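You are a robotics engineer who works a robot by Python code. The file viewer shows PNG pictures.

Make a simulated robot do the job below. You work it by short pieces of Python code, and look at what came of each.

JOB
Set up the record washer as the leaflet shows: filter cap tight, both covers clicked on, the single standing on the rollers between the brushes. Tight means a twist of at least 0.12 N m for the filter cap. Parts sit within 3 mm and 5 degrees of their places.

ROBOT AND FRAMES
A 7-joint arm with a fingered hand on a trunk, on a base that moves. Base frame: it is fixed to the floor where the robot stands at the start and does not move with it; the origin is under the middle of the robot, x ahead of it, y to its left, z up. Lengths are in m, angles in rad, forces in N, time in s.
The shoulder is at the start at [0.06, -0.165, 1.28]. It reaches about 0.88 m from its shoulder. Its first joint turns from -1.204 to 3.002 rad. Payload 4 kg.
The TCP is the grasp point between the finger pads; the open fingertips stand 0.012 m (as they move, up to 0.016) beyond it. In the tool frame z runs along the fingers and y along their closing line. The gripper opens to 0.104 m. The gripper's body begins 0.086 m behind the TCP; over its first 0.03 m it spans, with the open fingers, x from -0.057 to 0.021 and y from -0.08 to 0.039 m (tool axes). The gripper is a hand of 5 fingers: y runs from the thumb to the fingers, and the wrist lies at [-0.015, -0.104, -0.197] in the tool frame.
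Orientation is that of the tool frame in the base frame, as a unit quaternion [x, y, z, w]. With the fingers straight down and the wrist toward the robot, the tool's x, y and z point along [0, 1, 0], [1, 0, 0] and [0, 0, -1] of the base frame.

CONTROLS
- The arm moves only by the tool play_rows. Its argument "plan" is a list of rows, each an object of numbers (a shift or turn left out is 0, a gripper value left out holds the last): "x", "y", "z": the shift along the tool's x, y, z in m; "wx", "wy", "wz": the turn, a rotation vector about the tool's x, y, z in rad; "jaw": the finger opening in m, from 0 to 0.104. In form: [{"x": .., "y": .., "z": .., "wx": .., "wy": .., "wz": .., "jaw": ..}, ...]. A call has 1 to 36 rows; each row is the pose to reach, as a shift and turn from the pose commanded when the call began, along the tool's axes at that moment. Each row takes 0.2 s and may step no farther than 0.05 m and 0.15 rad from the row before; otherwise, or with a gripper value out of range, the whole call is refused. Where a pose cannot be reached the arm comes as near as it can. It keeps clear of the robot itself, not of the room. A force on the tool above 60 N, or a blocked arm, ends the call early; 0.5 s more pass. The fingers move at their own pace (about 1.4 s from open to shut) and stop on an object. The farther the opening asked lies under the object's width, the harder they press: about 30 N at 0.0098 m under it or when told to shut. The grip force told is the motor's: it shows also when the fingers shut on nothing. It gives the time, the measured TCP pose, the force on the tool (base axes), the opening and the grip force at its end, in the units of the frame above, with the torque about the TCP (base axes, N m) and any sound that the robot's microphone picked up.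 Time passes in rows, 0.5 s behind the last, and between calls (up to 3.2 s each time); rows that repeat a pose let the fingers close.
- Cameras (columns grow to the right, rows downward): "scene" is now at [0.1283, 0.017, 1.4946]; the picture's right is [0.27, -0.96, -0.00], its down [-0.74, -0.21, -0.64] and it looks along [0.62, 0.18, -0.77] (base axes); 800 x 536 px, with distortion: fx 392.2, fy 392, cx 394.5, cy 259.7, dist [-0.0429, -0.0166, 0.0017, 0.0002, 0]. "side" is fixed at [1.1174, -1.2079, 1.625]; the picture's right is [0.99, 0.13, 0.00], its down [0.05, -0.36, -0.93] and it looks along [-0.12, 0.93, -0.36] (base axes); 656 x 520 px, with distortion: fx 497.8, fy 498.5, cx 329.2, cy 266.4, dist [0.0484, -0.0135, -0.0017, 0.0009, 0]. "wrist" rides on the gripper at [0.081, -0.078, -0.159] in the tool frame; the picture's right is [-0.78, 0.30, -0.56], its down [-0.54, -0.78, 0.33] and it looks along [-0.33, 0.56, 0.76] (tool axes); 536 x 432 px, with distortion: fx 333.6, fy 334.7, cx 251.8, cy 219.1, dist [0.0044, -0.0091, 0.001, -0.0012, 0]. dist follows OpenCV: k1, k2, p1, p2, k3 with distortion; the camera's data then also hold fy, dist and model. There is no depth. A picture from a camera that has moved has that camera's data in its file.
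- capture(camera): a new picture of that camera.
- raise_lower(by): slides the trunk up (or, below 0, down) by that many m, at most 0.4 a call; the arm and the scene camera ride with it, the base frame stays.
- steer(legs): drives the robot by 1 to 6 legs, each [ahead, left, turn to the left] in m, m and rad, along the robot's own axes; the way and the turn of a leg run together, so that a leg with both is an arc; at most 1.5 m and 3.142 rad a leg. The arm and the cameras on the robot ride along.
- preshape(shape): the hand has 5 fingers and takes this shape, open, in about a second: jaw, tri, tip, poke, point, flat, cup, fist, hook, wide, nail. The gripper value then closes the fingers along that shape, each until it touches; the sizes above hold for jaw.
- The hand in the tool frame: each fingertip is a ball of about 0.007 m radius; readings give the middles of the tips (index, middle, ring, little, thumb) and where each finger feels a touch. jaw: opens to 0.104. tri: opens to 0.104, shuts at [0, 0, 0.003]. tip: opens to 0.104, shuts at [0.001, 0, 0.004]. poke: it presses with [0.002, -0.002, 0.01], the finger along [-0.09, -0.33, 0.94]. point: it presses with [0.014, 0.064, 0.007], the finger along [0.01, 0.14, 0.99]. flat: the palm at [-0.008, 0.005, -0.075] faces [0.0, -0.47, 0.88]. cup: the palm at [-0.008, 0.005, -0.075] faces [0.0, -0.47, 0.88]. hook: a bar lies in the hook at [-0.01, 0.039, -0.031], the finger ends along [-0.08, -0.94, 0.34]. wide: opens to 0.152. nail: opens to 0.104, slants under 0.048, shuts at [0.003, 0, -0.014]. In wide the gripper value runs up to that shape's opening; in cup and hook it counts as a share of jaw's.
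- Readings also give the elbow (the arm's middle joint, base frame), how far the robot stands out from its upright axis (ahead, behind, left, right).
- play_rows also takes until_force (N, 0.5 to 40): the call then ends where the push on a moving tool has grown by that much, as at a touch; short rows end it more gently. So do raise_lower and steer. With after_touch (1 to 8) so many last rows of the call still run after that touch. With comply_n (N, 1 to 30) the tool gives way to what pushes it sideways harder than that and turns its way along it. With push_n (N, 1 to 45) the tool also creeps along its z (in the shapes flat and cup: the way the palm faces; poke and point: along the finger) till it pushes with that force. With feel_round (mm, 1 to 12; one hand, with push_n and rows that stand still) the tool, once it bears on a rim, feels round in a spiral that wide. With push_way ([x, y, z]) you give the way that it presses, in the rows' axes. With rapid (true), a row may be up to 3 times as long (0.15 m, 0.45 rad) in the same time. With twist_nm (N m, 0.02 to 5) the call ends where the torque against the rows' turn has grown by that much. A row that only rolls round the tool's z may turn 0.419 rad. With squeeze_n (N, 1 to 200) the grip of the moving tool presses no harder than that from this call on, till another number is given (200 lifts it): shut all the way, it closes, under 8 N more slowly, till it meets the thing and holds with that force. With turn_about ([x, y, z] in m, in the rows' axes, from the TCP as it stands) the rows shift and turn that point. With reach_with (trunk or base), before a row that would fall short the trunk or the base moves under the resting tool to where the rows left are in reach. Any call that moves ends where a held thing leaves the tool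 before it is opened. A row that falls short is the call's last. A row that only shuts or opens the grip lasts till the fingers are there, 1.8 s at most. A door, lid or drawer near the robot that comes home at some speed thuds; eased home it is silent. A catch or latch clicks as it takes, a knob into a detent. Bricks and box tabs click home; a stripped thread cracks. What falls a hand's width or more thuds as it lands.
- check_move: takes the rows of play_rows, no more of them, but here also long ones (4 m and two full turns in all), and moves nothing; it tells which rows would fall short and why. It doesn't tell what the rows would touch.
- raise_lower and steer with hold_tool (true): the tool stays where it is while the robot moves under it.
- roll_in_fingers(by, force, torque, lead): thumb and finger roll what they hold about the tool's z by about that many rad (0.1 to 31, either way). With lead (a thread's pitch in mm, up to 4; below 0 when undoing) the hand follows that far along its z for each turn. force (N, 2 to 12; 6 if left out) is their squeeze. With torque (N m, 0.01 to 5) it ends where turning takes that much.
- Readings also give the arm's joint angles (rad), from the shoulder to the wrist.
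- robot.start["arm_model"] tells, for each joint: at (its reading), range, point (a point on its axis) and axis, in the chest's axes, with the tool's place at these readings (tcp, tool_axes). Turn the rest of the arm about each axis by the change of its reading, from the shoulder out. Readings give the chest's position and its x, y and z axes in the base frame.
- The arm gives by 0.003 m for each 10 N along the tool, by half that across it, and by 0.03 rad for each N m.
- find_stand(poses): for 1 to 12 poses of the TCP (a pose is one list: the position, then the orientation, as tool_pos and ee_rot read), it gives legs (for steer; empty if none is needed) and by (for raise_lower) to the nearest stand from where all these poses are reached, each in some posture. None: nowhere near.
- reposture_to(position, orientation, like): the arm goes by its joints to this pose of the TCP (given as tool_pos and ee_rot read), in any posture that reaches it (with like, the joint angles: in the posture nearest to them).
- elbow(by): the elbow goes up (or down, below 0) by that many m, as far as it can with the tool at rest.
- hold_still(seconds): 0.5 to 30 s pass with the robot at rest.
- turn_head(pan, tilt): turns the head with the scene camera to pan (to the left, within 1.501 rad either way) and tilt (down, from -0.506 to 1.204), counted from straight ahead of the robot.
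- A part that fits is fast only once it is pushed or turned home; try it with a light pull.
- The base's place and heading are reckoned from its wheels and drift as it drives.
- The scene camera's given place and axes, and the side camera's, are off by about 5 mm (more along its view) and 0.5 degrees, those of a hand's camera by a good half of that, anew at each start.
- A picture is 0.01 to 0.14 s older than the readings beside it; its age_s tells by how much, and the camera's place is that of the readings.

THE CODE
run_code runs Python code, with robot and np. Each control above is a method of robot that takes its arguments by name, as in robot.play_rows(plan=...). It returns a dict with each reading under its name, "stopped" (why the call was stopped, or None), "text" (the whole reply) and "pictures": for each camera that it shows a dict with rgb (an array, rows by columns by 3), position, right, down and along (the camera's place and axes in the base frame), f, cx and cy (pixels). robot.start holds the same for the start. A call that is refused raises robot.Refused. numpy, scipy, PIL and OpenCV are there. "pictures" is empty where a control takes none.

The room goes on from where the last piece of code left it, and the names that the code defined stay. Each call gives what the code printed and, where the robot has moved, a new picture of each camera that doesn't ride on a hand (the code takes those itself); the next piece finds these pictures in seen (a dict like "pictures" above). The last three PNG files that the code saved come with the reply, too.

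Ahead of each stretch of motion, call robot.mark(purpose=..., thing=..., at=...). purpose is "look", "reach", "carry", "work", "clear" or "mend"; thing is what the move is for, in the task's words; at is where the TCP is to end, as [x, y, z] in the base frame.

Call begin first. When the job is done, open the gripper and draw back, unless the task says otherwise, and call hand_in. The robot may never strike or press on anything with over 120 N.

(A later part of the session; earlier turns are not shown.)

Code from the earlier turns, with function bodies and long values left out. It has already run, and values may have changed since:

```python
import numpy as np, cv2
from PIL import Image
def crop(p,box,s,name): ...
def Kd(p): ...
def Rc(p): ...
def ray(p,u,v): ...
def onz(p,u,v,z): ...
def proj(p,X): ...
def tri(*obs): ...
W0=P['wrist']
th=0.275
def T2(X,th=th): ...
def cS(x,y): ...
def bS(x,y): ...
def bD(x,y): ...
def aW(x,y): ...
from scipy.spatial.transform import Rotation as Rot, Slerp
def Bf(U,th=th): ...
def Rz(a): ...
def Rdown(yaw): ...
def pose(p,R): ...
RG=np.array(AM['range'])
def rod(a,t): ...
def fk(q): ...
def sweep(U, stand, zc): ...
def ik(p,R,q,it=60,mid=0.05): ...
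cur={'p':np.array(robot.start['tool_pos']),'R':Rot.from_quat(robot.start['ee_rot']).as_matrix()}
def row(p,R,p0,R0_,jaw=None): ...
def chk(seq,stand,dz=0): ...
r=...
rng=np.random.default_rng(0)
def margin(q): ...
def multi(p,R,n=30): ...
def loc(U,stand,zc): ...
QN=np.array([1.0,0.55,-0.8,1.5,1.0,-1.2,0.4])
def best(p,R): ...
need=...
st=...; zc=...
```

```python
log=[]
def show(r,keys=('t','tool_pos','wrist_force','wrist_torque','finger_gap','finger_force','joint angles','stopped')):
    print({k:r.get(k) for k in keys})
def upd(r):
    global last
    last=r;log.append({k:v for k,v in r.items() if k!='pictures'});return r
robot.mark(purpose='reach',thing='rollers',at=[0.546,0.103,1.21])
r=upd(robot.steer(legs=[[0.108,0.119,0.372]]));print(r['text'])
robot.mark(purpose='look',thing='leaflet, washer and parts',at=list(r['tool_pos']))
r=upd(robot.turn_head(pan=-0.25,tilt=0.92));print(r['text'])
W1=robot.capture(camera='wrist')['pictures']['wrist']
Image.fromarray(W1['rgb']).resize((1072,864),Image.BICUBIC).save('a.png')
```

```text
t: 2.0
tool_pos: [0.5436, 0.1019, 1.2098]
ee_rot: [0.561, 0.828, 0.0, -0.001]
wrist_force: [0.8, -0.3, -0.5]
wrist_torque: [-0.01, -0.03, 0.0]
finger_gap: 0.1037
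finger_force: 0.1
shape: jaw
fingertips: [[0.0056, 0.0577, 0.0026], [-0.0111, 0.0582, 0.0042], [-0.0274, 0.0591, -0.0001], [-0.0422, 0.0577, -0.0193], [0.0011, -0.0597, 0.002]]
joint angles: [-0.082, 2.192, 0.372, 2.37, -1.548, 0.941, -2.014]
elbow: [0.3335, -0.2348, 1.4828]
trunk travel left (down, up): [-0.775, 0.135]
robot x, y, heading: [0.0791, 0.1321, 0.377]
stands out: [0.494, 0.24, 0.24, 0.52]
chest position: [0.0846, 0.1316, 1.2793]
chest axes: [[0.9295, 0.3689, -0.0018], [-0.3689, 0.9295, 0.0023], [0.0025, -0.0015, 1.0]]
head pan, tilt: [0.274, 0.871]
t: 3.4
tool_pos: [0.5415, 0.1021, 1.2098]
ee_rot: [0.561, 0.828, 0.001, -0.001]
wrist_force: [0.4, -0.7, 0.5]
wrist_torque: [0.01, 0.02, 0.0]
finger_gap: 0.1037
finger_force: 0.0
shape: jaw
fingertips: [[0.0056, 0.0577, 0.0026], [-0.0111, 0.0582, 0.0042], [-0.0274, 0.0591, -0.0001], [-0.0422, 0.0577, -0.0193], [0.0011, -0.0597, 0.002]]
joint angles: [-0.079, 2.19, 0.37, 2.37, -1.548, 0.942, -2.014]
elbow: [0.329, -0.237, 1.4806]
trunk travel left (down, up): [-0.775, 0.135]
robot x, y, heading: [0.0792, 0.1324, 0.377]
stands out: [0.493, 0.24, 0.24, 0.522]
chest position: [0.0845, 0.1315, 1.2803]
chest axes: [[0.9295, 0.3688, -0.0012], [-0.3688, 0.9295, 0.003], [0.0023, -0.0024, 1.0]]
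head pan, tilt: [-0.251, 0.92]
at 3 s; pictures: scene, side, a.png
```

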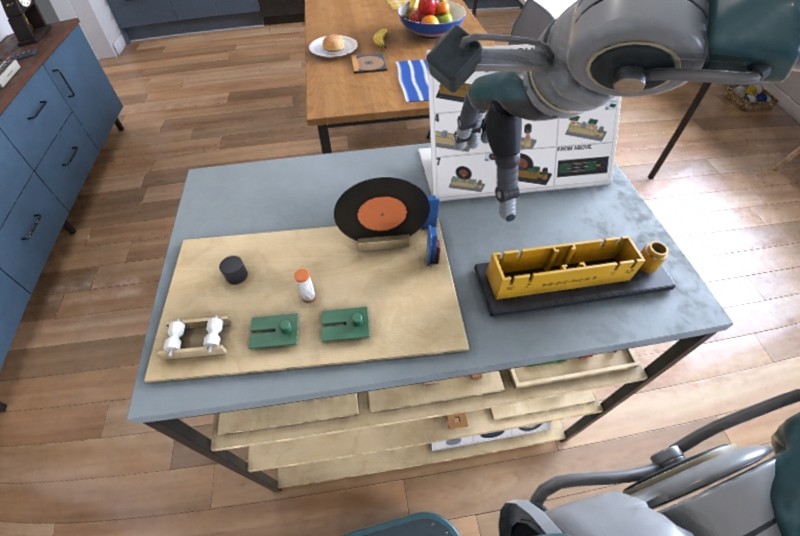

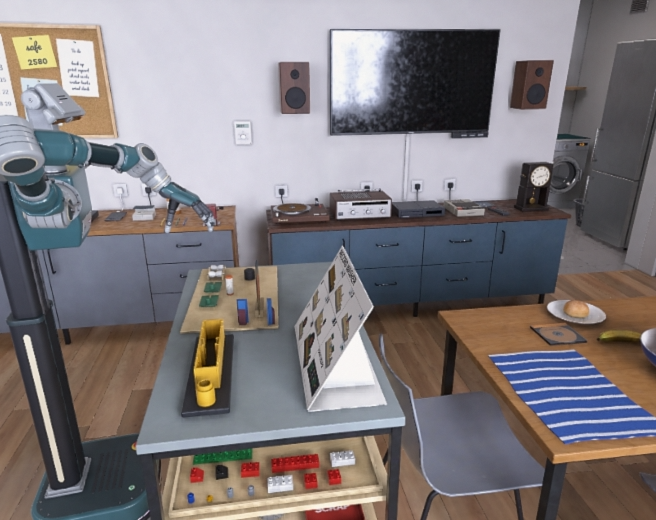

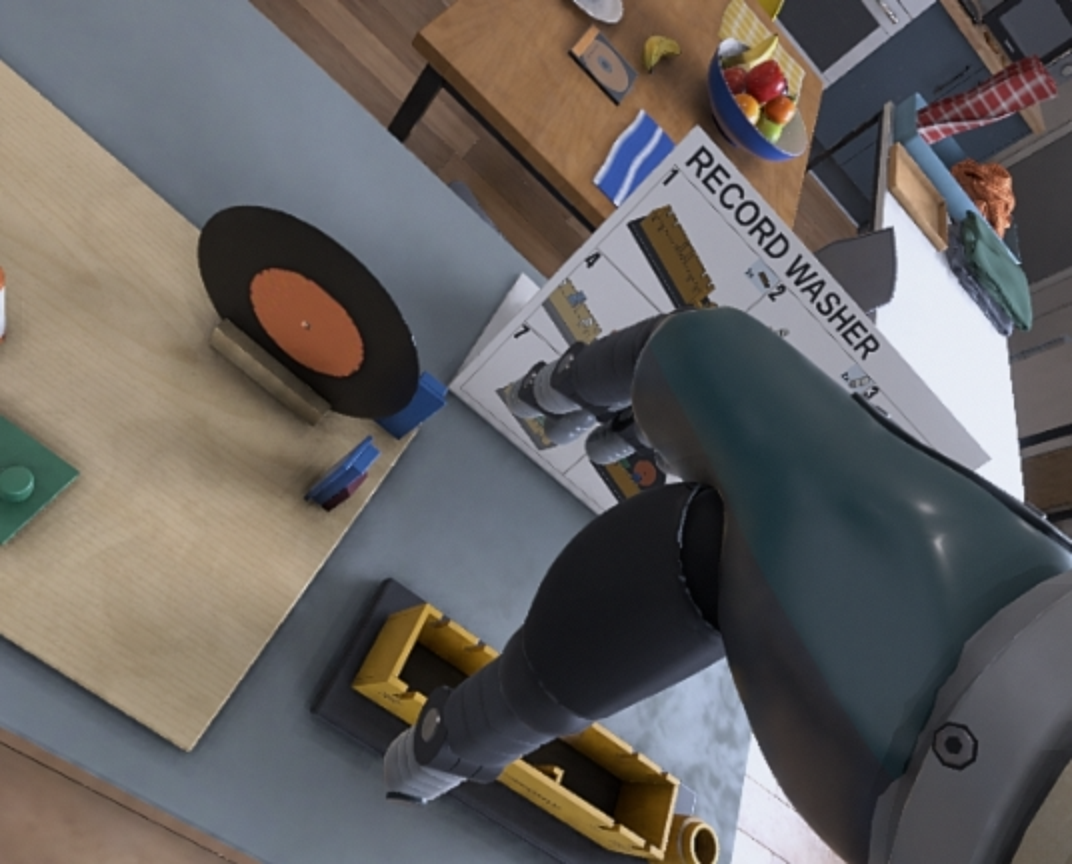

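```python
S1=seen['scene'];r1=last
print({a:b for a,b in S1.items() if a!='rgb'})
crop(S1,(140,240,390,390),5,'a.png')
crop(S1,(465,225,685,325),6,'b.png')
crop(S1,(320,165,470,285),8,'c.png')
```

```text
{'position': array([0.207 , 0.1585, 1.4906]), 'right': array([ 0.1265, -0.992 , -0.0026]), 'down': array([-0.7905, -0.0992, -0.6044]), 'along': array([ 0.5993,  0.0785, -0.7966]), 'f': 392.2, 'cx': 394.5, 'cy': 259.7, 'fy': 392.0, 'dist': array([-0.0429, -0.0166,  0.0017,  0.0002,  0.    ]), 'model': 'radial', 'age_s': 0.12}
at 3 s; pictures: a.png, b.png, c.png
```

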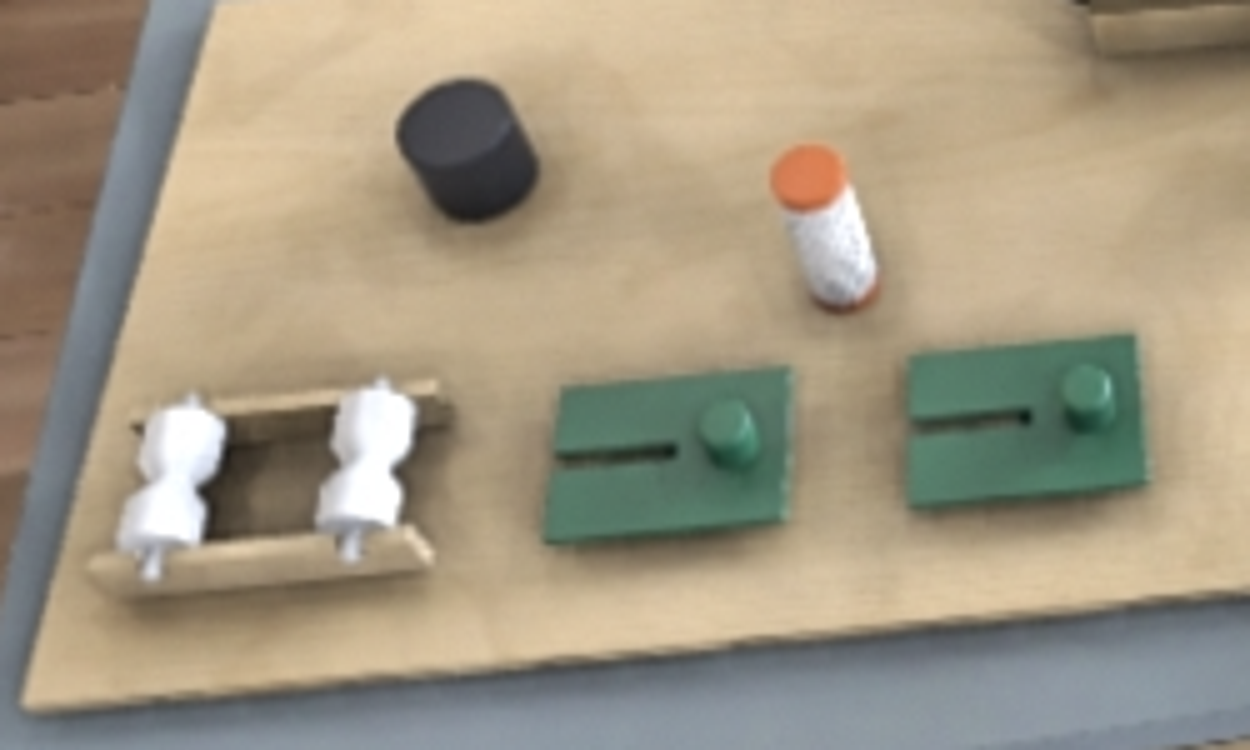

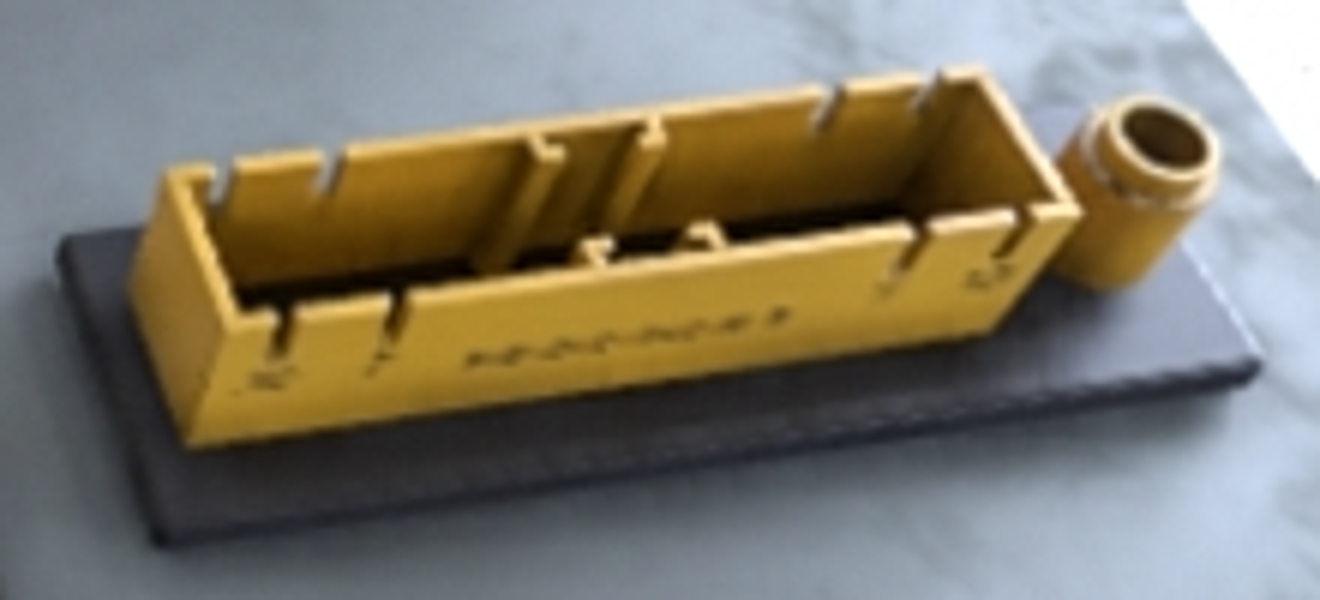

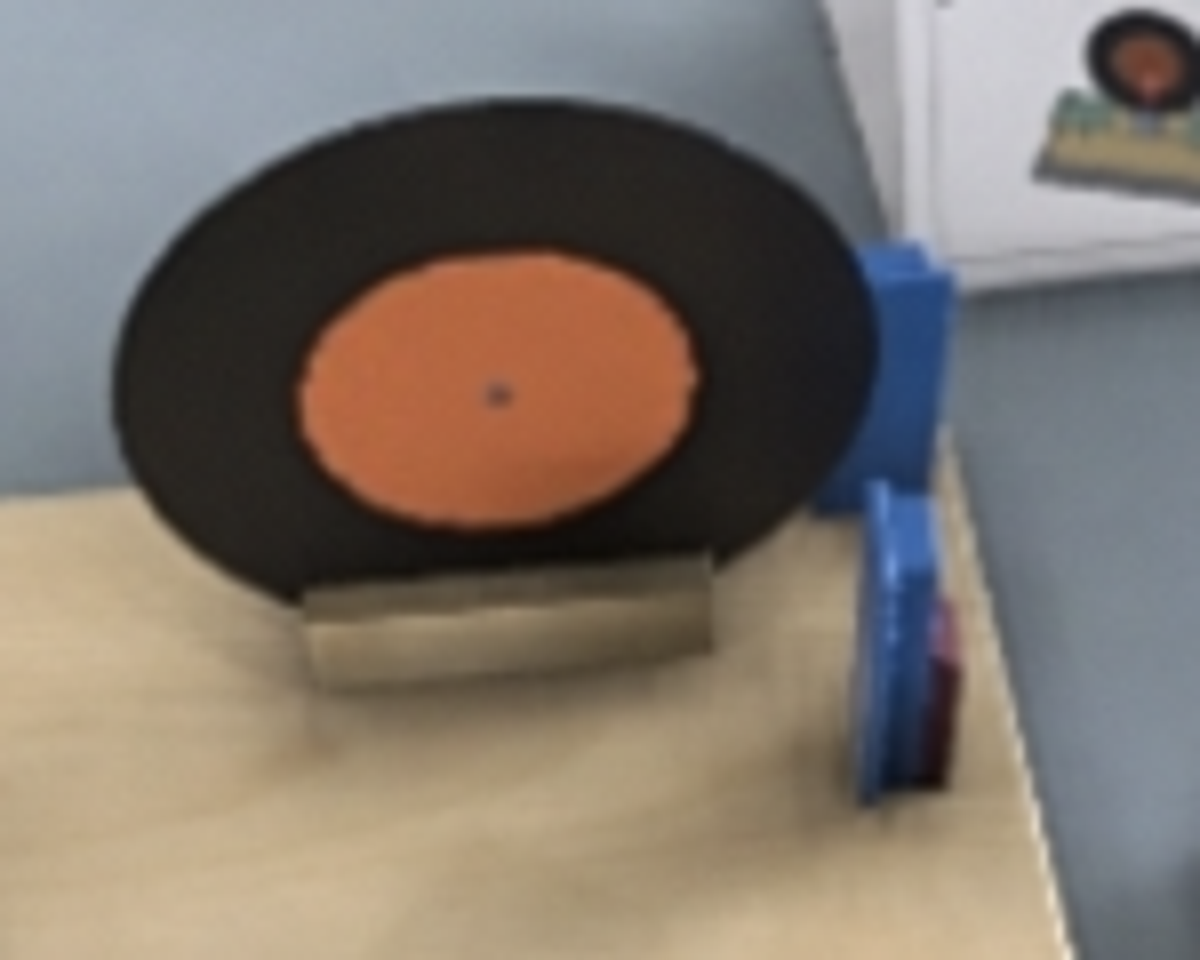

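```python
def a1(x,y): return (S1,140+x/5-0.5,240+y/5-0.5)
def b1(x,y): return (S1,465+x/6-0.5,225+y/6-0.5)
def c1(x,y): return (S1,320+x/8-0.5,165+y/8-0.5)
for k,o,z in [('r1 near',a1(350,555),0.912),('r1 far',a1(383,382),0.912),('r2 near',a1(150,573),0.912),('r2 far',a1(195,397),0.912),('NL',b1(228,325),0.959),('FL',b1(165,168),0.959),('NR',b1(1082,212),0.959),('FR',b1(983,66),0.959),('neck',b1(1163,135),0.95),('boardNL',a1(22,708),0.89)]:
    print(k,T2(onz(*o,z)))
def chest(r): return np.array(r['chest position']),np.array(r['chest axes']).T
def ikU(U,R,seed,r=None):
    c,C=chest(r or last);q=np.array(seed,float)
    for k in range(3): q,e=ik(C.T@(Bf(U)-c),C.T@R,q,40,0.1)
    return q,e
def fkU(q):
    c,C=chest(last);x,R,ps,ax=fk(q);return T2(C@x+c),Rz(-th)@C@R,np.array([T2(C@p+c) for p in ps])
def RU(yaw): return Rdown(th+np.radians(yaw))
qt,e=ikU([0.577,0.33,1.07],RU(90),[1.2,0.2,-1.4,1.3,1.4,-1.0,-0.3]);print(qt,e)
qc=np.array(last['joint angles'])
for s in np.linspace(0,1,11):
    x,R,ps=fkU(qc+(qt-qc)*s);print(round(s,1),x,R[:,2].round(2),'elbow',ps[3].round(2),'wrist',ps[5].round(2))
```

```text
r1 near [0.5413 0.3516 0.912 ]
r1 far [0.6042 0.3485 0.912 ]
r2 near [0.5439 0.4158 0.912 ]
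r2 far [0.6075 0.4123 0.912 ]
NL [ 0.5762 -0.1317  0.959 ]
FL [ 0.6317 -0.1309  0.959 ]
NR [ 0.5768 -0.3912  0.959 ]
FR [ 0.633  -0.3902  0.959 ]
neck [ 0.6059 -0.4408  0.95  ]
boardNL [0.5132 0.4616 0.89  ]
[ 1.3373  0.2489 -1.3149  1.6097  1.4534 -1.1342 -0.1722] 4.7470218597339565e-12
0.0 [ 0.5484 -0.0465  1.2116] [-0.  0. -1.] elbow [ 0.25 -0.32  1.48] wrist [ 0.45 -0.07  1.41]
0.1 [ 0.5547 -0.0089  1.2432] [-0.06  0.62 -0.78] elbow [ 0.23 -0.36  1.43] wrist [ 0.46 -0.13  1.41]
0.2 [0.5835 0.004  1.3092] [ 0.03  0.98 -0.21] elbow [ 0.23 -0.38  1.36] wrist [ 0.48 -0.18  1.38]
0.3 [ 0.6301 -0.0241  1.3702] [0.22 0.89 0.41] elbow [ 0.24 -0.39  1.3 ] wrist [ 0.5  -0.21  1.35]
0.4 [ 0.6903 -0.0705  1.3876] [0.46 0.48 0.75] elbow [ 0.27 -0.38  1.24] wrist [ 0.53 -0.21  1.31]
0.5 [ 0.7559 -0.0907  1.3501] [0.74 0.05 0.67] elbow [ 0.31 -0.36  1.19] wrist [ 0.56 -0.18  1.27]
0.6 [ 0.8079 -0.0514  1.2765] [ 0.95 -0.14  0.28] elbow [ 0.36 -0.32  1.16] wrist [ 0.6  -0.12  1.25]
0.7 [0.8212 0.0465 1.1972] [ 0.98 -0.06 -0.21] elbow [ 0.41 -0.27  1.14] wrist [ 0.62 -0.05  1.24]
0.8 [0.7797 0.1695 1.1338] [ 0.76  0.12 -0.63] elbow [ 0.46 -0.21  1.15] wrist [0.63 0.04 1.24]
0.9 [0.6896 0.2737 1.0922] [ 0.39  0.17 -0.91] elbow [ 0.5  -0.15  1.17] wrist [0.62 0.14 1.25]
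1.0 [0.577 0.33  1.07 ] [-0.  0. -1.] elbow [ 0.52 -0.08  1.21] wrist [0.59 0.23 1.27]
at 3 s; pictures: none, as the robot has not moved
```

```python
Ut=[0.555,0.31,1.15]
qt,e=ikU(Ut,RU(90),[1.2,0.2,-1.4,1.3,1.4,-1.0,-0.3]);print(qt,e)
robot.mark(purpose='reach',thing='first roller',at=list(Bf([0.573,0.35,0.912])))
r=upd(robot.preshape(shape='tip'));print(r['text'])
try:
    ps_=pose(Bf(Ut),RU(90))
    r=upd(robot.reposture_to(position=ps_[:3],orientation=ps_[3:],like=[float(a) for a in qt]));print(r['text'])
except robot.Refused as ex: print('refused',ex)
WP=[]
def wcap(name='a.png',s=2):
    r=robot.capture(camera='wrist');p=r['pictures']['wrist'];p['tcp']=np.array(r.get('tool_pos',last['tool_pos']));p['quat']=np.array(r.get('ee_rot',last['ee_rot']));WP.append(p)
    if name: Image.fromarray(p['rgb']).resize((536*s,432*s),Image.BICUBIC).save(name)
    print('wrist pic',len(WP)-1);return p
w=wcap()
```

```text
[ 1.4943  0.3051 -1.2789  1.7172  1.5824 -1.2028 -0.074 ] 4.4579575402250624e-12
t: 4.2
tool_pos: [0.5414, 0.1019, 1.2099]
ee_rot: [0.561, 0.828, 0.001, -0.001]
wrist_force: [0.1, -0.3, -0.1]
wrist_torque: [0.0, 0.01, 0.01]
finger_gap: 0.098
finger_force: 0.0
shape: tip
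fingertips: [[-0.0003, 0.0581, 0.0021], [-0.0095, -0.0046, -0.0463], [-0.0251, -0.0063, -0.0528], [-0.0374, -0.0084, -0.0557], [0.0011, -0.0597, 0.002]]
joint angles: [-0.079, 2.19, 0.37, 2.37, -1.548, 0.942, -2.014]
elbow: [0.329, -0.237, 1.4806]
trunk travel left (down, up): [-0.775, 0.135]
robot x, y, heading: [0.0792, 0.1324, 0.377]
stands out: [0.484, 0.24, 0.24, 0.522]
chest position: [0.0844, 0.1314, 1.2803]
chest axes: [[0.9295, 0.3688, -0.0012], [-0.3688, 0.9295, 0.0031], [0.0022, -0.0024, 1.0]]
head pan, tilt: [-0.251, 0.92]
t: 9.9
tool_pos: [0.4493, 0.4509, 1.1496]
ee_rot: [-0.136, 0.991, 0.0, -0.001]
wrist_force: [-0.1, 0.2, 0.4]
wrist_torque: [0.0, 0.01, 0.0]
finger_gap: 0.0979
finger_force: 0.0
shape: tip
fingertips: [[-0.0003, 0.0581, 0.0021], [-0.0096, -0.0048, -0.0469], [-0.0243, -0.0075, -0.0548], [-0.0359, -0.0091, -0.0612], [-0.0002, -0.0602, 0.0025]]
joint angles: [1.482, 0.297, -1.262, 1.723, 1.566, -1.216, -0.061]
elbow: [0.5335, 0.0489, 1.2573]
trunk travel left (down, up): [-0.775, 0.135]
robot x, y, heading: [0.0792, 0.1324, 0.377]
stands out: [0.524, 0.24, 0.24, 0.313]
chest position: [0.0854, 0.134, 1.28]
chest axes: [[0.9295, 0.3688, -0.0029], [-0.3688, 0.9295, 0.0011], [0.0031, 0.0001, 1.0]]
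head pan, tilt: [-0.251, 0.92]
wrist pic 0
at 10 s; pictures: scene, side, a.png
```

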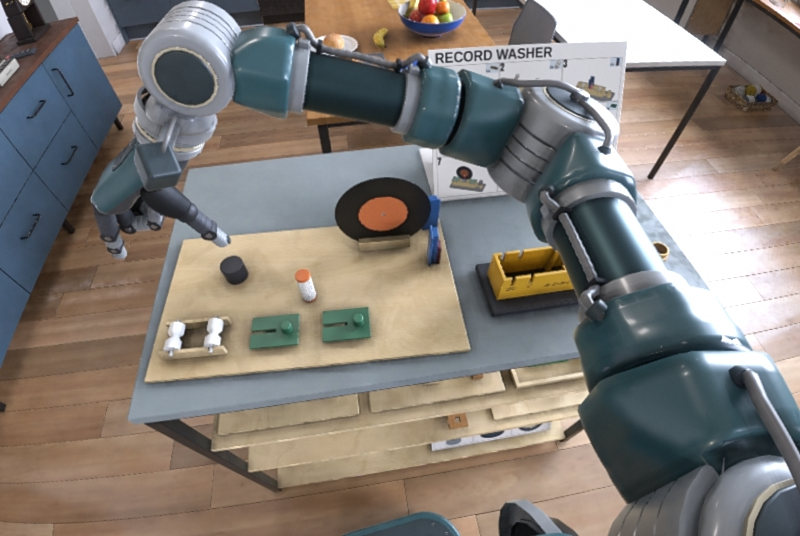

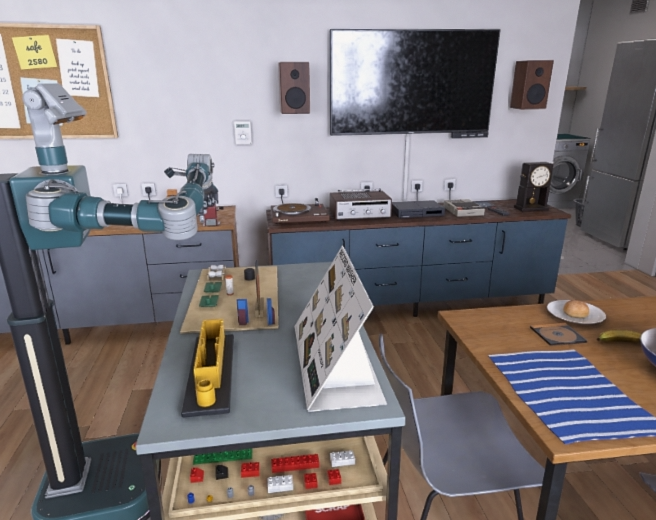

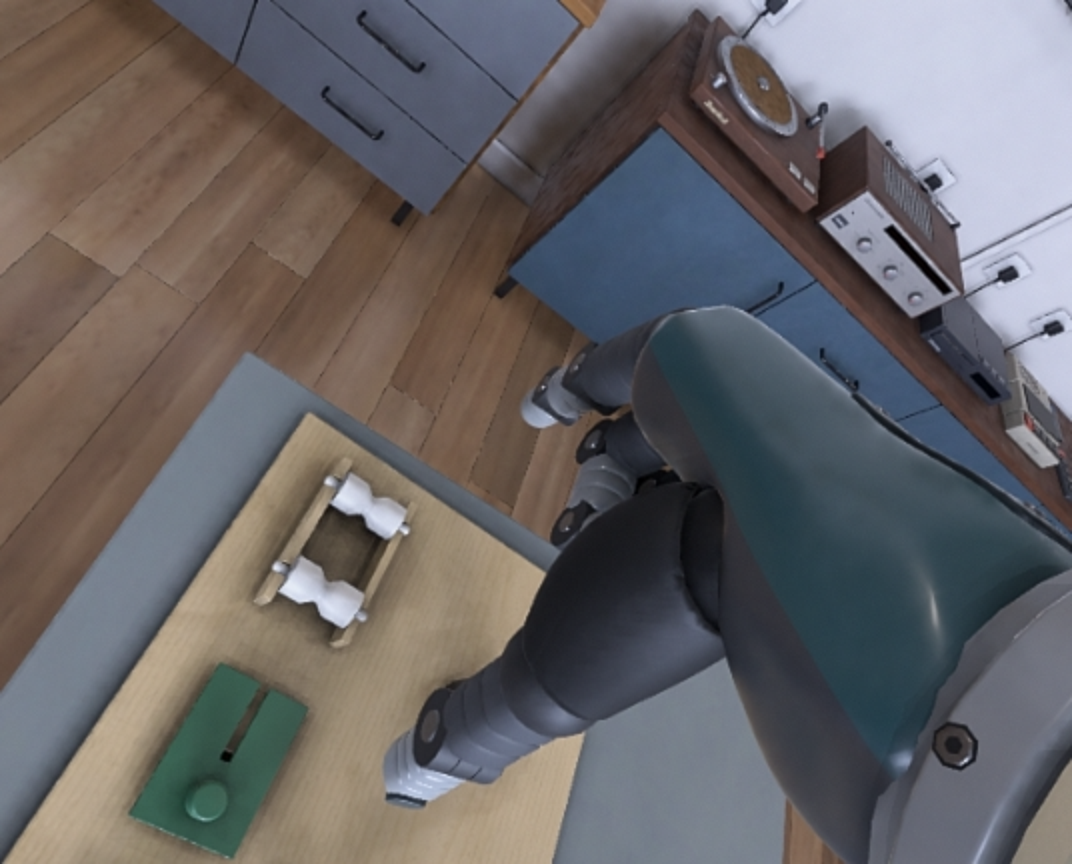

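```python
def meas(r=None):
    r=r or last
    return np.array(r['tool_pos']),Rot.from_quat(r['ee_rot']).as_matrix()
def tcpU(): return T2(meas()[0])
def yawU():
    R=Rz(-th)@meas()[1];return np.degrees(np.arctan2(R[1,1],R[0,1]))
def path(wps,vmax=0.04,wmax=0.12,jaw=None,blend=0.03,nmin=2,jaw_at=(0.0,0.7),start=None):
    """wps: list of (U, R); smooth path through them, rows relative to the measured pose"""
    p0,Rm=start or meas()
    Ps=[p0]+[Bf(w[0]) for w in wps];Rs=[Rm]+[w[1] if w[1] is not None else None for w in wps]
    for i in range(1,len(Rs)):
        if Rs[i] is None: Rs[i]=Rs[i-1]
    dp=[];dr=[]
    rv=np.zeros(3)
    for i in range(len(Ps)-1):
        w=Rot.from_matrix(Rs[i+1]@Rs[i].T).as_rotvec()
        n=max(int(max(np.linalg.norm(Ps[i+1]-Ps[i])/vmax,np.linalg.norm(w)/wmax)*40),2)
        for k in range(n):
            dp.append(Ps[i]+(Ps[i+1]-Ps[i])*k/n);dr.append(Rot.from_rotvec(w*k/n).as_matrix()@Rs[i])
    dp.append(Ps[-1]);dr.append(Rs[-1]);dp=np.array(dp);dq=Rot.from_matrix(np.array(dr)).as_quat()
    for i in range(1,len(dq)):
        if dq[i]@dq[i-1]<0:dq[i]*=-1
    m=int(blend/vmax*40)
    if m>0 and len(wps)>1:
        ker=np.ones(2*m+1)/(2*m+1)
        def sm(a):
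            b=np.vstack([np.repeat(a[:1],2*m,0),a,np.repeat(a[-1:],2*m,0)])
            return np.array([np.convolve(b[:,j],ker,'valid') for j in range(a.shape[1])]).T
        dp=sm(dp);dq=sm(dq);dq/=np.linalg.norm(dq,axis=1)[:,None]
    RR=Rot.from_quat(dq)
    ds=np.maximum(np.linalg.norm(np.diff(dp,axis=0),axis=1)/vmax,(RR[1:]*RR[:-1].inv()).magnitude()/wmax)
    s=np.r_[0,np.cumsum(ds+1e-9)];L=s[-1]
    n=max(int(np.ceil(L+2)),nmin);ta=min(2.0,n/2);v=L/(n-ta)
    rows=[];g0=last['finger_gap']
    for k in range(1,n+1):
        sk=v*k*k/(2*ta) if k<ta else (L-v*(n-k)**2/(2*ta) if k>n-ta else v*(k-ta/2))
        p=np.array([np.interp(sk,s,dp[:,j]) for j in range(3)]);q=np.array([np.interp(sk,s,dq[:,j]) for j in range(4)])
        rows.append(row(p,Rot.from_quat(q).as_matrix(),p0,Rm,jaw if (jaw is not None and k/n>=jaw_at[0]) else None))
    return rows
def state(r=None):
    r=r or last
    R=Rz(-th)@meas(r)[1]
    print('t',r['t'],'U',T2(r['tool_pos']),'yaw %.1f'%np.degrees(np.arctan2(R[1,1],R[0,1])),'z',R[:,2].round(3),'F(U)',T2(r['wrist_force']).round(1),'M(U)',T2(r['wrist_torque']).round(2),'gap',r['finger_gap'],'grip',r['finger_force'],'q',r['joint angles'],'stopped',r['stopped'])
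    known=('t','tool_pos','ee_rot','wrist_force','wrist_torque','finger_gap','finger_force','shape','joint angles','elbow','trunk travel','robot x','stands out','chest','head pan')
    for l in r['text'].split('\n'):
        if not any(l.startswith(k+':') or (len(k)>4 and l.startswith(k)) for k in known): print('   ',l)
def play(rows,**kw):
    r=upd(robot.play_rows(plan=rows,**kw));state();return r
def go(wps,kw={},**k):
    rows=path(wps,**k)
    c=robot.check_move(plan=rows)
    if 'would fall short' in c and c['would fall short'] and not str(c['would fall short']).startswith('no'):
        print('CHECK',c['text']);raise Exception('short')
    return play(rows,**kw)
def w2(i,x,y,s=2): return (WP[i],x/s-0.5,y/s-0.5)
for k,o in {'r1 near':[a1(350,555),w2(0,277,567)],'r1 far':[a1(383,382),w2(0,364,617)],'r2 near':[a1(150,573),w2(0,329,480)],'r2 far':[a1(195,397),w2(0,407,530)],'boardNL':[a1(22,708),w2(0,309,413)],'knob2':[a1(727,425),w2(0,207,802)]}.items():
    X,e=tri(*o);print(k,T2(X),e)
print(robot.check_move(plan=path([([0.572,0.35,0.975],RU(87.5))],jaw=0.04))['text'])
```

```text
r1 near [0.5396 0.3512 0.9148] [0.0008, 0.0008]
r1 far [0.5992 0.347  0.9191] [0.0016, 0.0016]
r2 near [0.5416 0.4142 0.9162] [0.0007, 0.0007]
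r2 far [0.6001 0.4076 0.9237] [0.0015, 0.0015]
boardNL [0.512  0.4604 0.8928] [0.0004, 0.0004]
knob2 [0.5649 0.2322 0.9197] [0.0025, 0.0025]
every row is in reach
fingertips at the last pose, as now bent (base frame): [[0.443, 0.547, 0.973], [0.466, 0.489, 1.022], [0.482, 0.489, 1.03], [0.493, 0.49, 1.036], [0.47, 0.432, 0.973]]
at 12 s; pictures: scene, side
```

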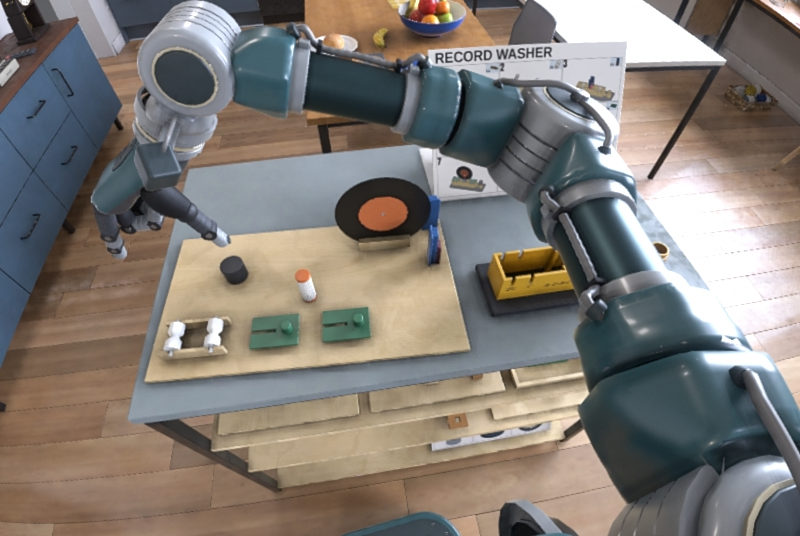

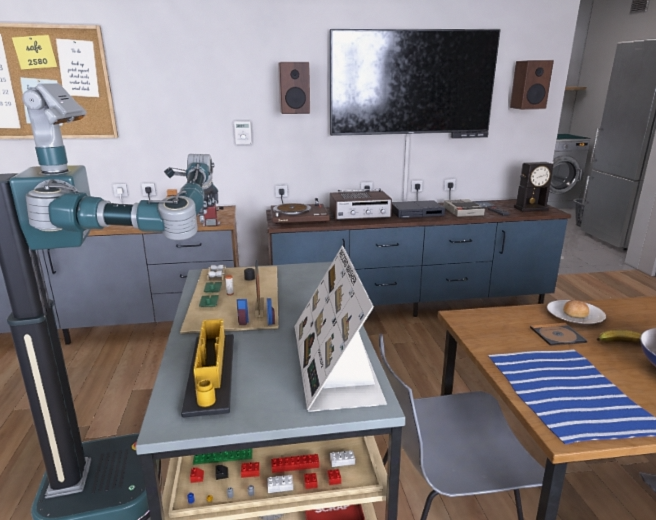

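```python
r=go([([0.571,0.35,0.962],RU(87.5))],jaw=0.034)
w=wcap(s=2)
crop(w,(130,170,330,370),5,'b.png')
```

```text
t 16.1 U [0.5707 0.3484 0.9619] yaw 88.1 z [-0.002 -0.002 -1.   ] F(U) [0.2 0.  0. ] M(U) [-0.02  0.02  0.01] gap 0.0322 grip 0.1 q [1.185, 0.204, -1.436, 1.539, 1.286, -0.97, -0.161] stopped None
    fingertips: [[-0.0004, 0.0243, 0.0042], [-0.0086, -0.0029, -0.0469], [-0.0243, -0.0075, -0.0548], [-0.0362, -0.0085, -0.0615], [-0.0003, -0.0257, 0.0033]]
    joints allow a turn about the tool's z of: [2.793, -1.745]
wrist pic 1
at 16 s; pictures: scene, side, a.png, b.png
```

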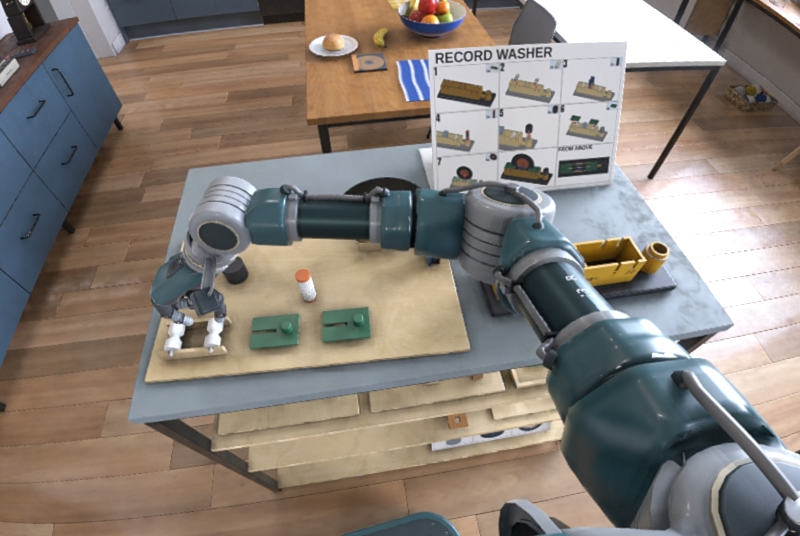

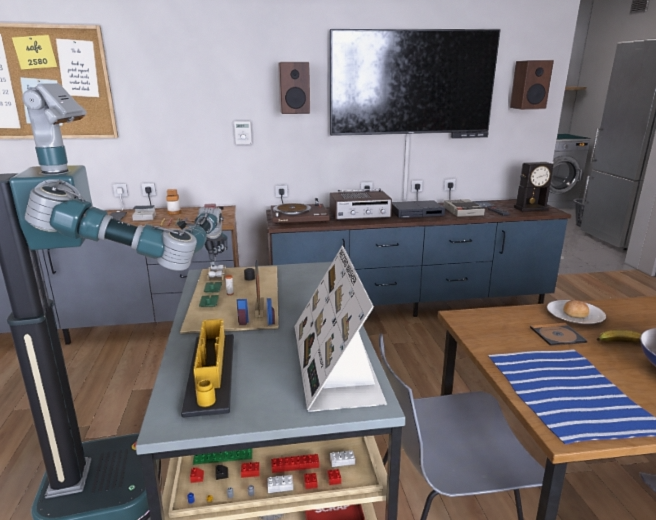

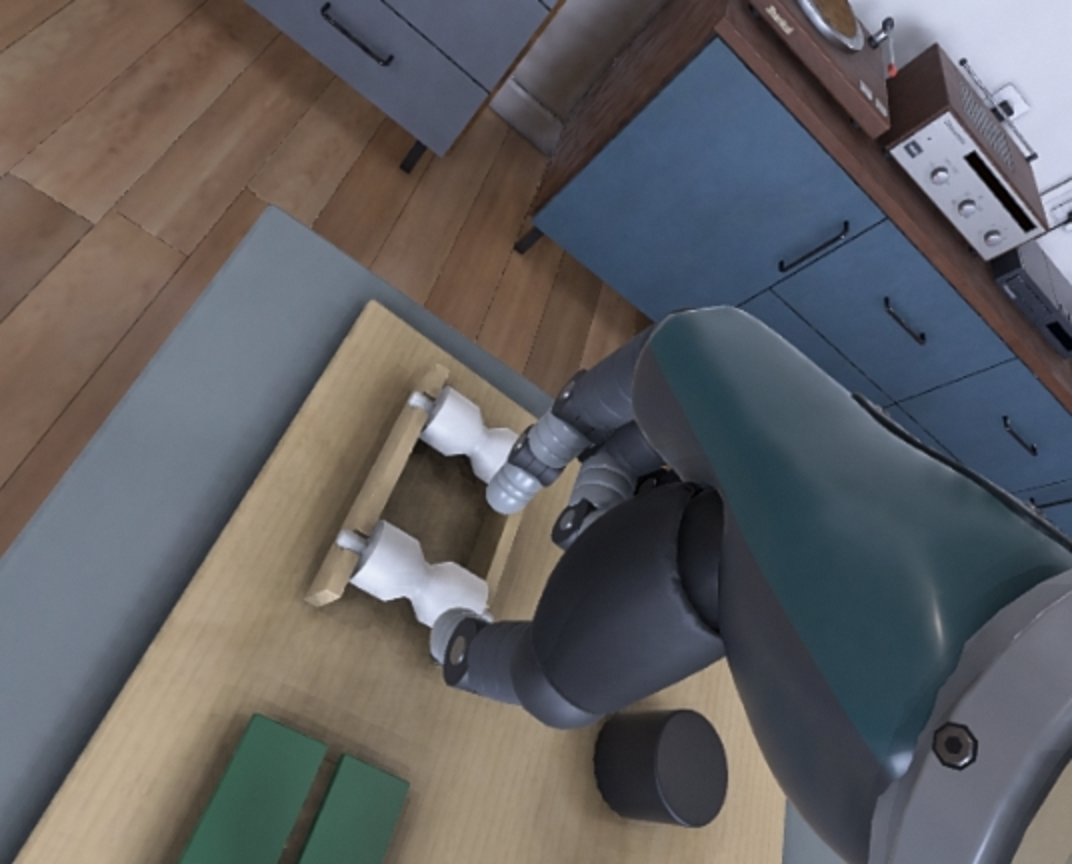

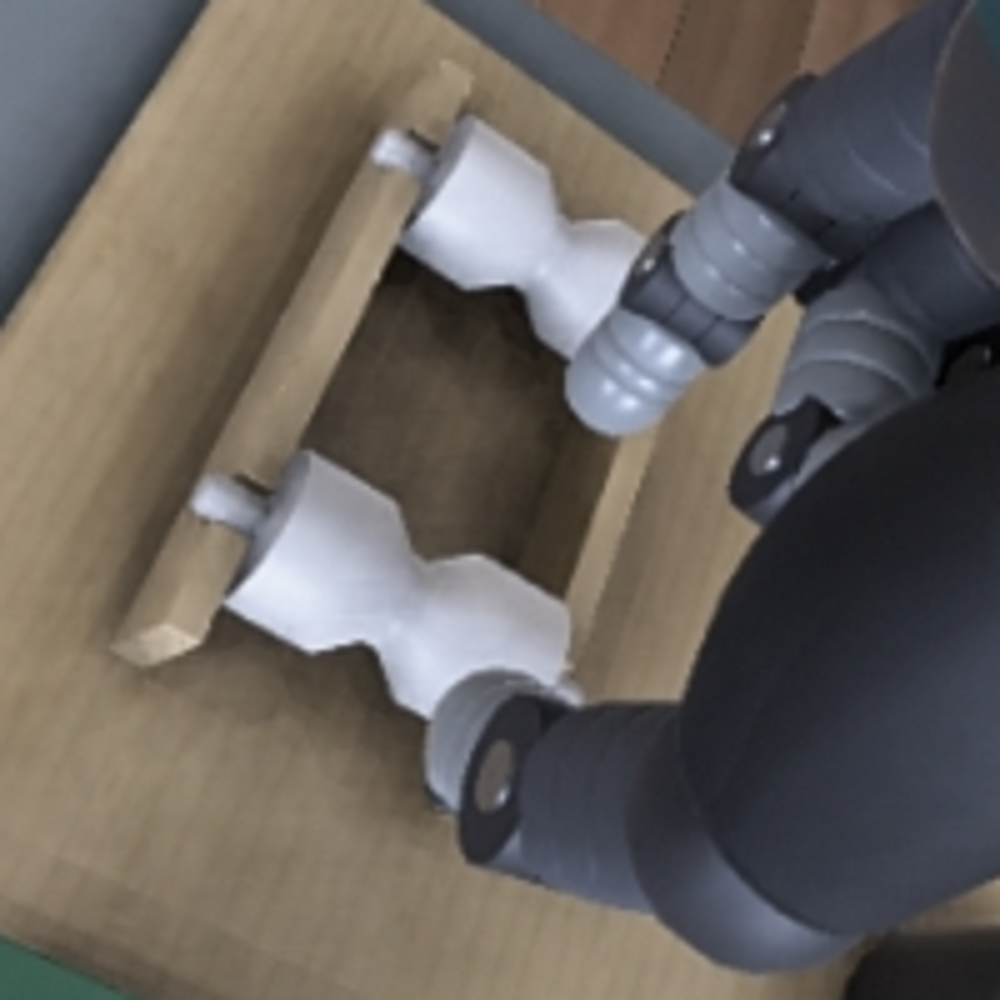

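```python
S2=seen['scene']
def rectify(p,O,ex,ey,w,h,res):
    xs,ys=np.meshgrid(np.arange(w),np.arange(h))
    X=np.array(O)+xs[...,None]*res*np.array(ex)+ys[...,None]*res*np.array(ey)
    uv=proj(p,X.reshape(-1,3)).reshape(h,w,2).astype(np.float32)
    return cv2.remap(p['rgb'],uv[...,0],uv[...,1],cv2.INTER_CUBIC)
TL=Bf([0.991,-0.075,1.147]);TR=Bf([0.991,-0.495,1.147]);BL=Bf([0.841,-0.075,0.887])
ex=(TR-TL)/np.linalg.norm(TR-TL);ey=(BL-TL)/np.linalg.norm(BL-TL)
Image.fromarray(rectify(S2,TL,ex,ey,1400,1000,0.0003)).save('a.png')
Image.fromarray(rectify(W0,TL,ex,ey,1400,1000,0.0003)).save('b.png')
```

```text
at 16 s; pictures: a.png, b.png
```

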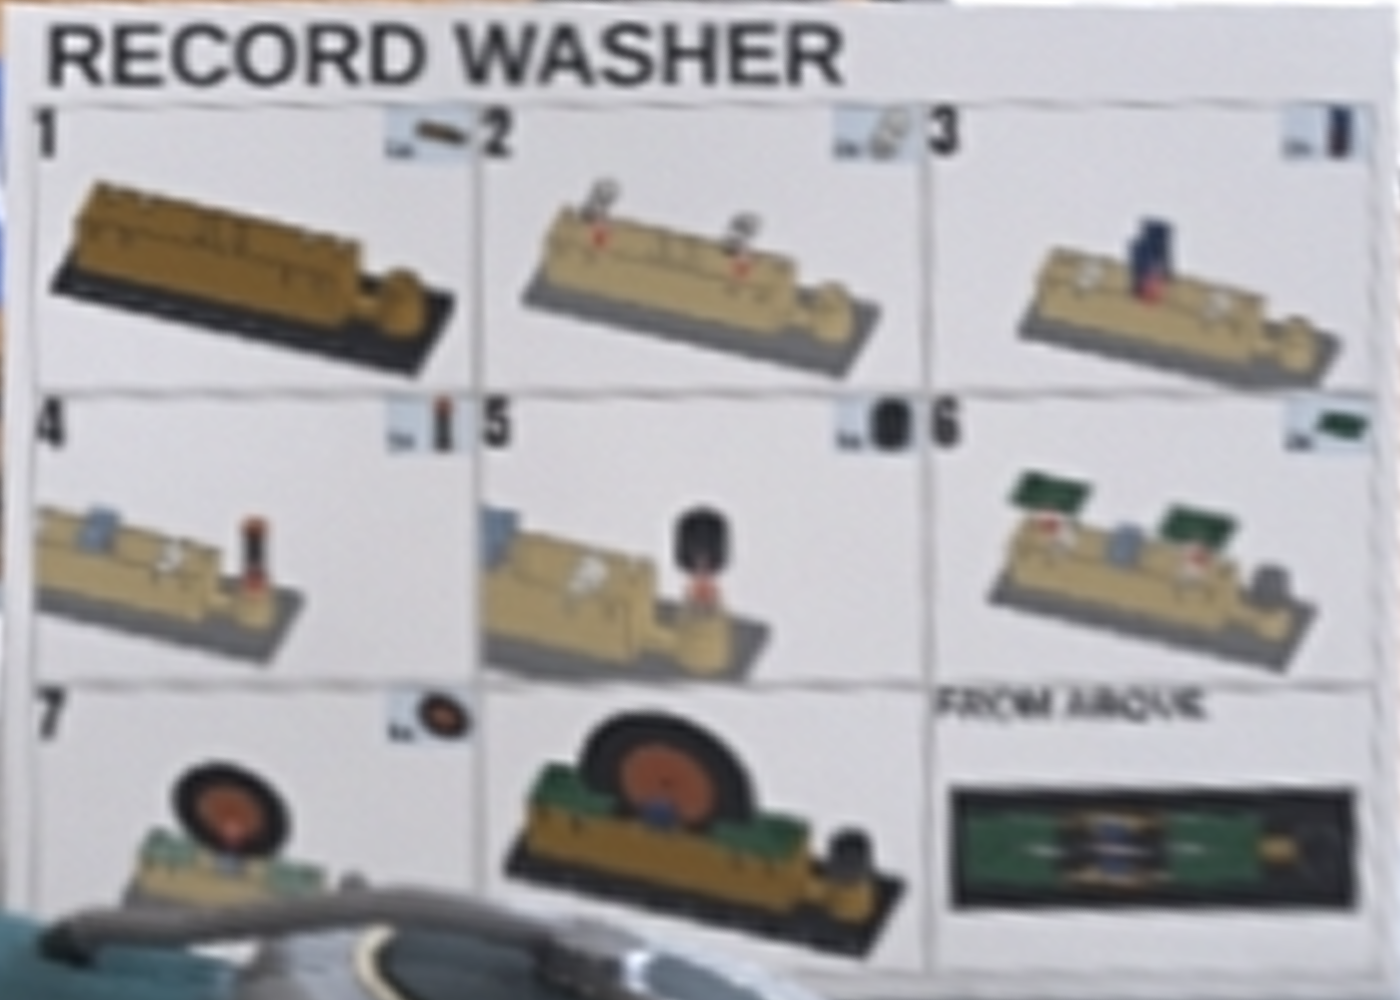

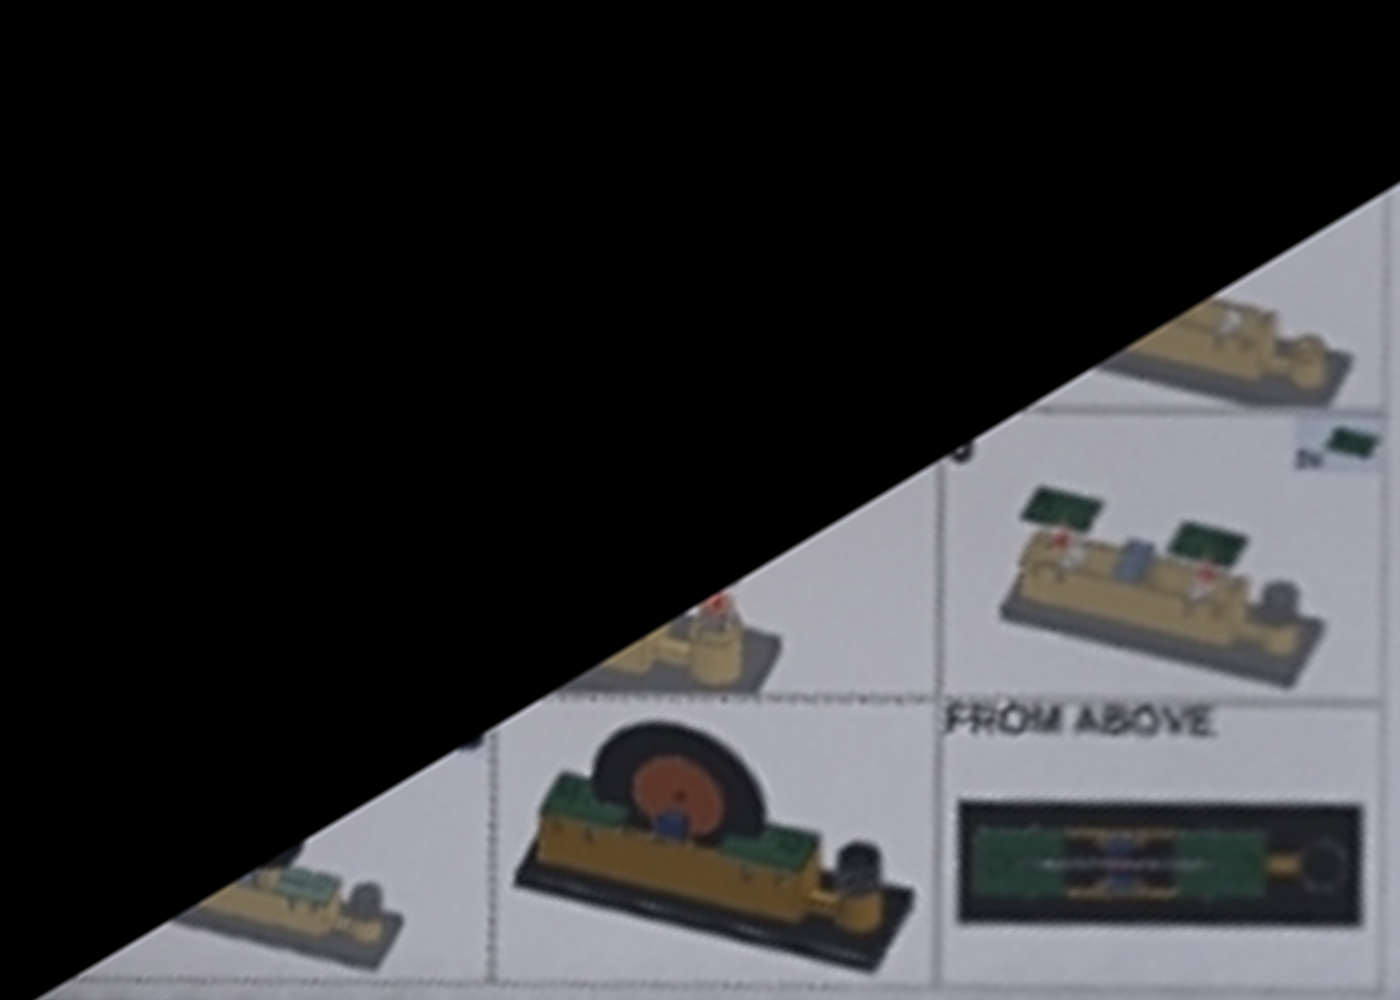

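```python
WP[1]['tips']=np.array(last['fingertips']);WP[0]['tips']=np.array([[-0.0003, 0.0581, 0.0021], [-0.0096, -0.0048, -0.0469], [-0.0243, -0.0075, -0.0548], [-0.0359, -0.0091, -0.0612], [-0.0002, -0.0602, 0.0025]])
from PIL import ImageDraw
def over(p,box,s,name,pts=(),lines=(),balls=(),gain=1.0):
    im=Image.fromarray(np.clip(255*(p['rgb']/255.)**(1/gain),0,255).astype(np.uint8)).crop(box);im=im.resize((int(im.width*s),int(im.height*s)),Image.BICUBIC);d=ImageDraw.Draw(im)
    f=lambda uv:[((u+0.5-box[0])*s,(v+0.5-box[1])*s) for u,v in uv]
    for X in pts:
        (x,y),=f(proj(p,X));d.line([x-5,y,x+5,y],fill=(255,0,0));d.line([x,y-5,x,y+5],fill=(255,0,0))
    for L in lines: d.line(f(proj(p,L)),fill=(255,0,255))
    for X,rad in balls:
        a=np.array(X)-p['position'];a/=np.linalg.norm(a);b=np.cross(a,[0.1,0.2,1]);b/=np.linalg.norm(b);c=np.cross(a,b)
        d.line(f(proj(p,[X+rad*(np.cos(t)*b+np.sin(t)*c) for t in np.linspace(0,2*np.pi,40)])),fill=(0,255,0))
    im.save(name)
def tipsW(p): return p['tcp']+p['tips']@Rot.from_quat(p['quat']).as_matrix().T
w=WP[1]
over(w,(150,180,300,350),6,'a.png',balls=[(X,0.007) for X in tipsW(w)[[0,4]]])
w=WP[0]
over(w,(110,180,310,420),4,'b.png',balls=[(X,0.007) for X in tipsW(w)[[0,4]]])
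over(S2,(150,290,240,370),11,'c.png',balls=[(X,0.007) for X in tipsW(WP[1])[[0,4]]])
print(robot.capture(camera='wrist').keys())
for w in WP:
    R=Rot.from_quat(w['quat']).as_matrix();print(R.T@(w['position']-w['tcp']),(Rc(w)@R).round(4).tolist())
```

```text
dict_keys(['stopped', 'text', 'taken', 'pictures'])
[ 0.0811 -0.0798 -0.1589] [[-0.7765, 0.2963, -0.5561], [-0.5353, -0.7758, 0.3342], [-0.3324, 0.5572, 0.761]]
[ 0.08   -0.0783 -0.1596] [[-0.7758, 0.2943, -0.5581], [-0.534, -0.7774, 0.3324], [-0.336, 0.5559, 0.7603]]
at 16 s; pictures: a.png, b.png, c.png
```

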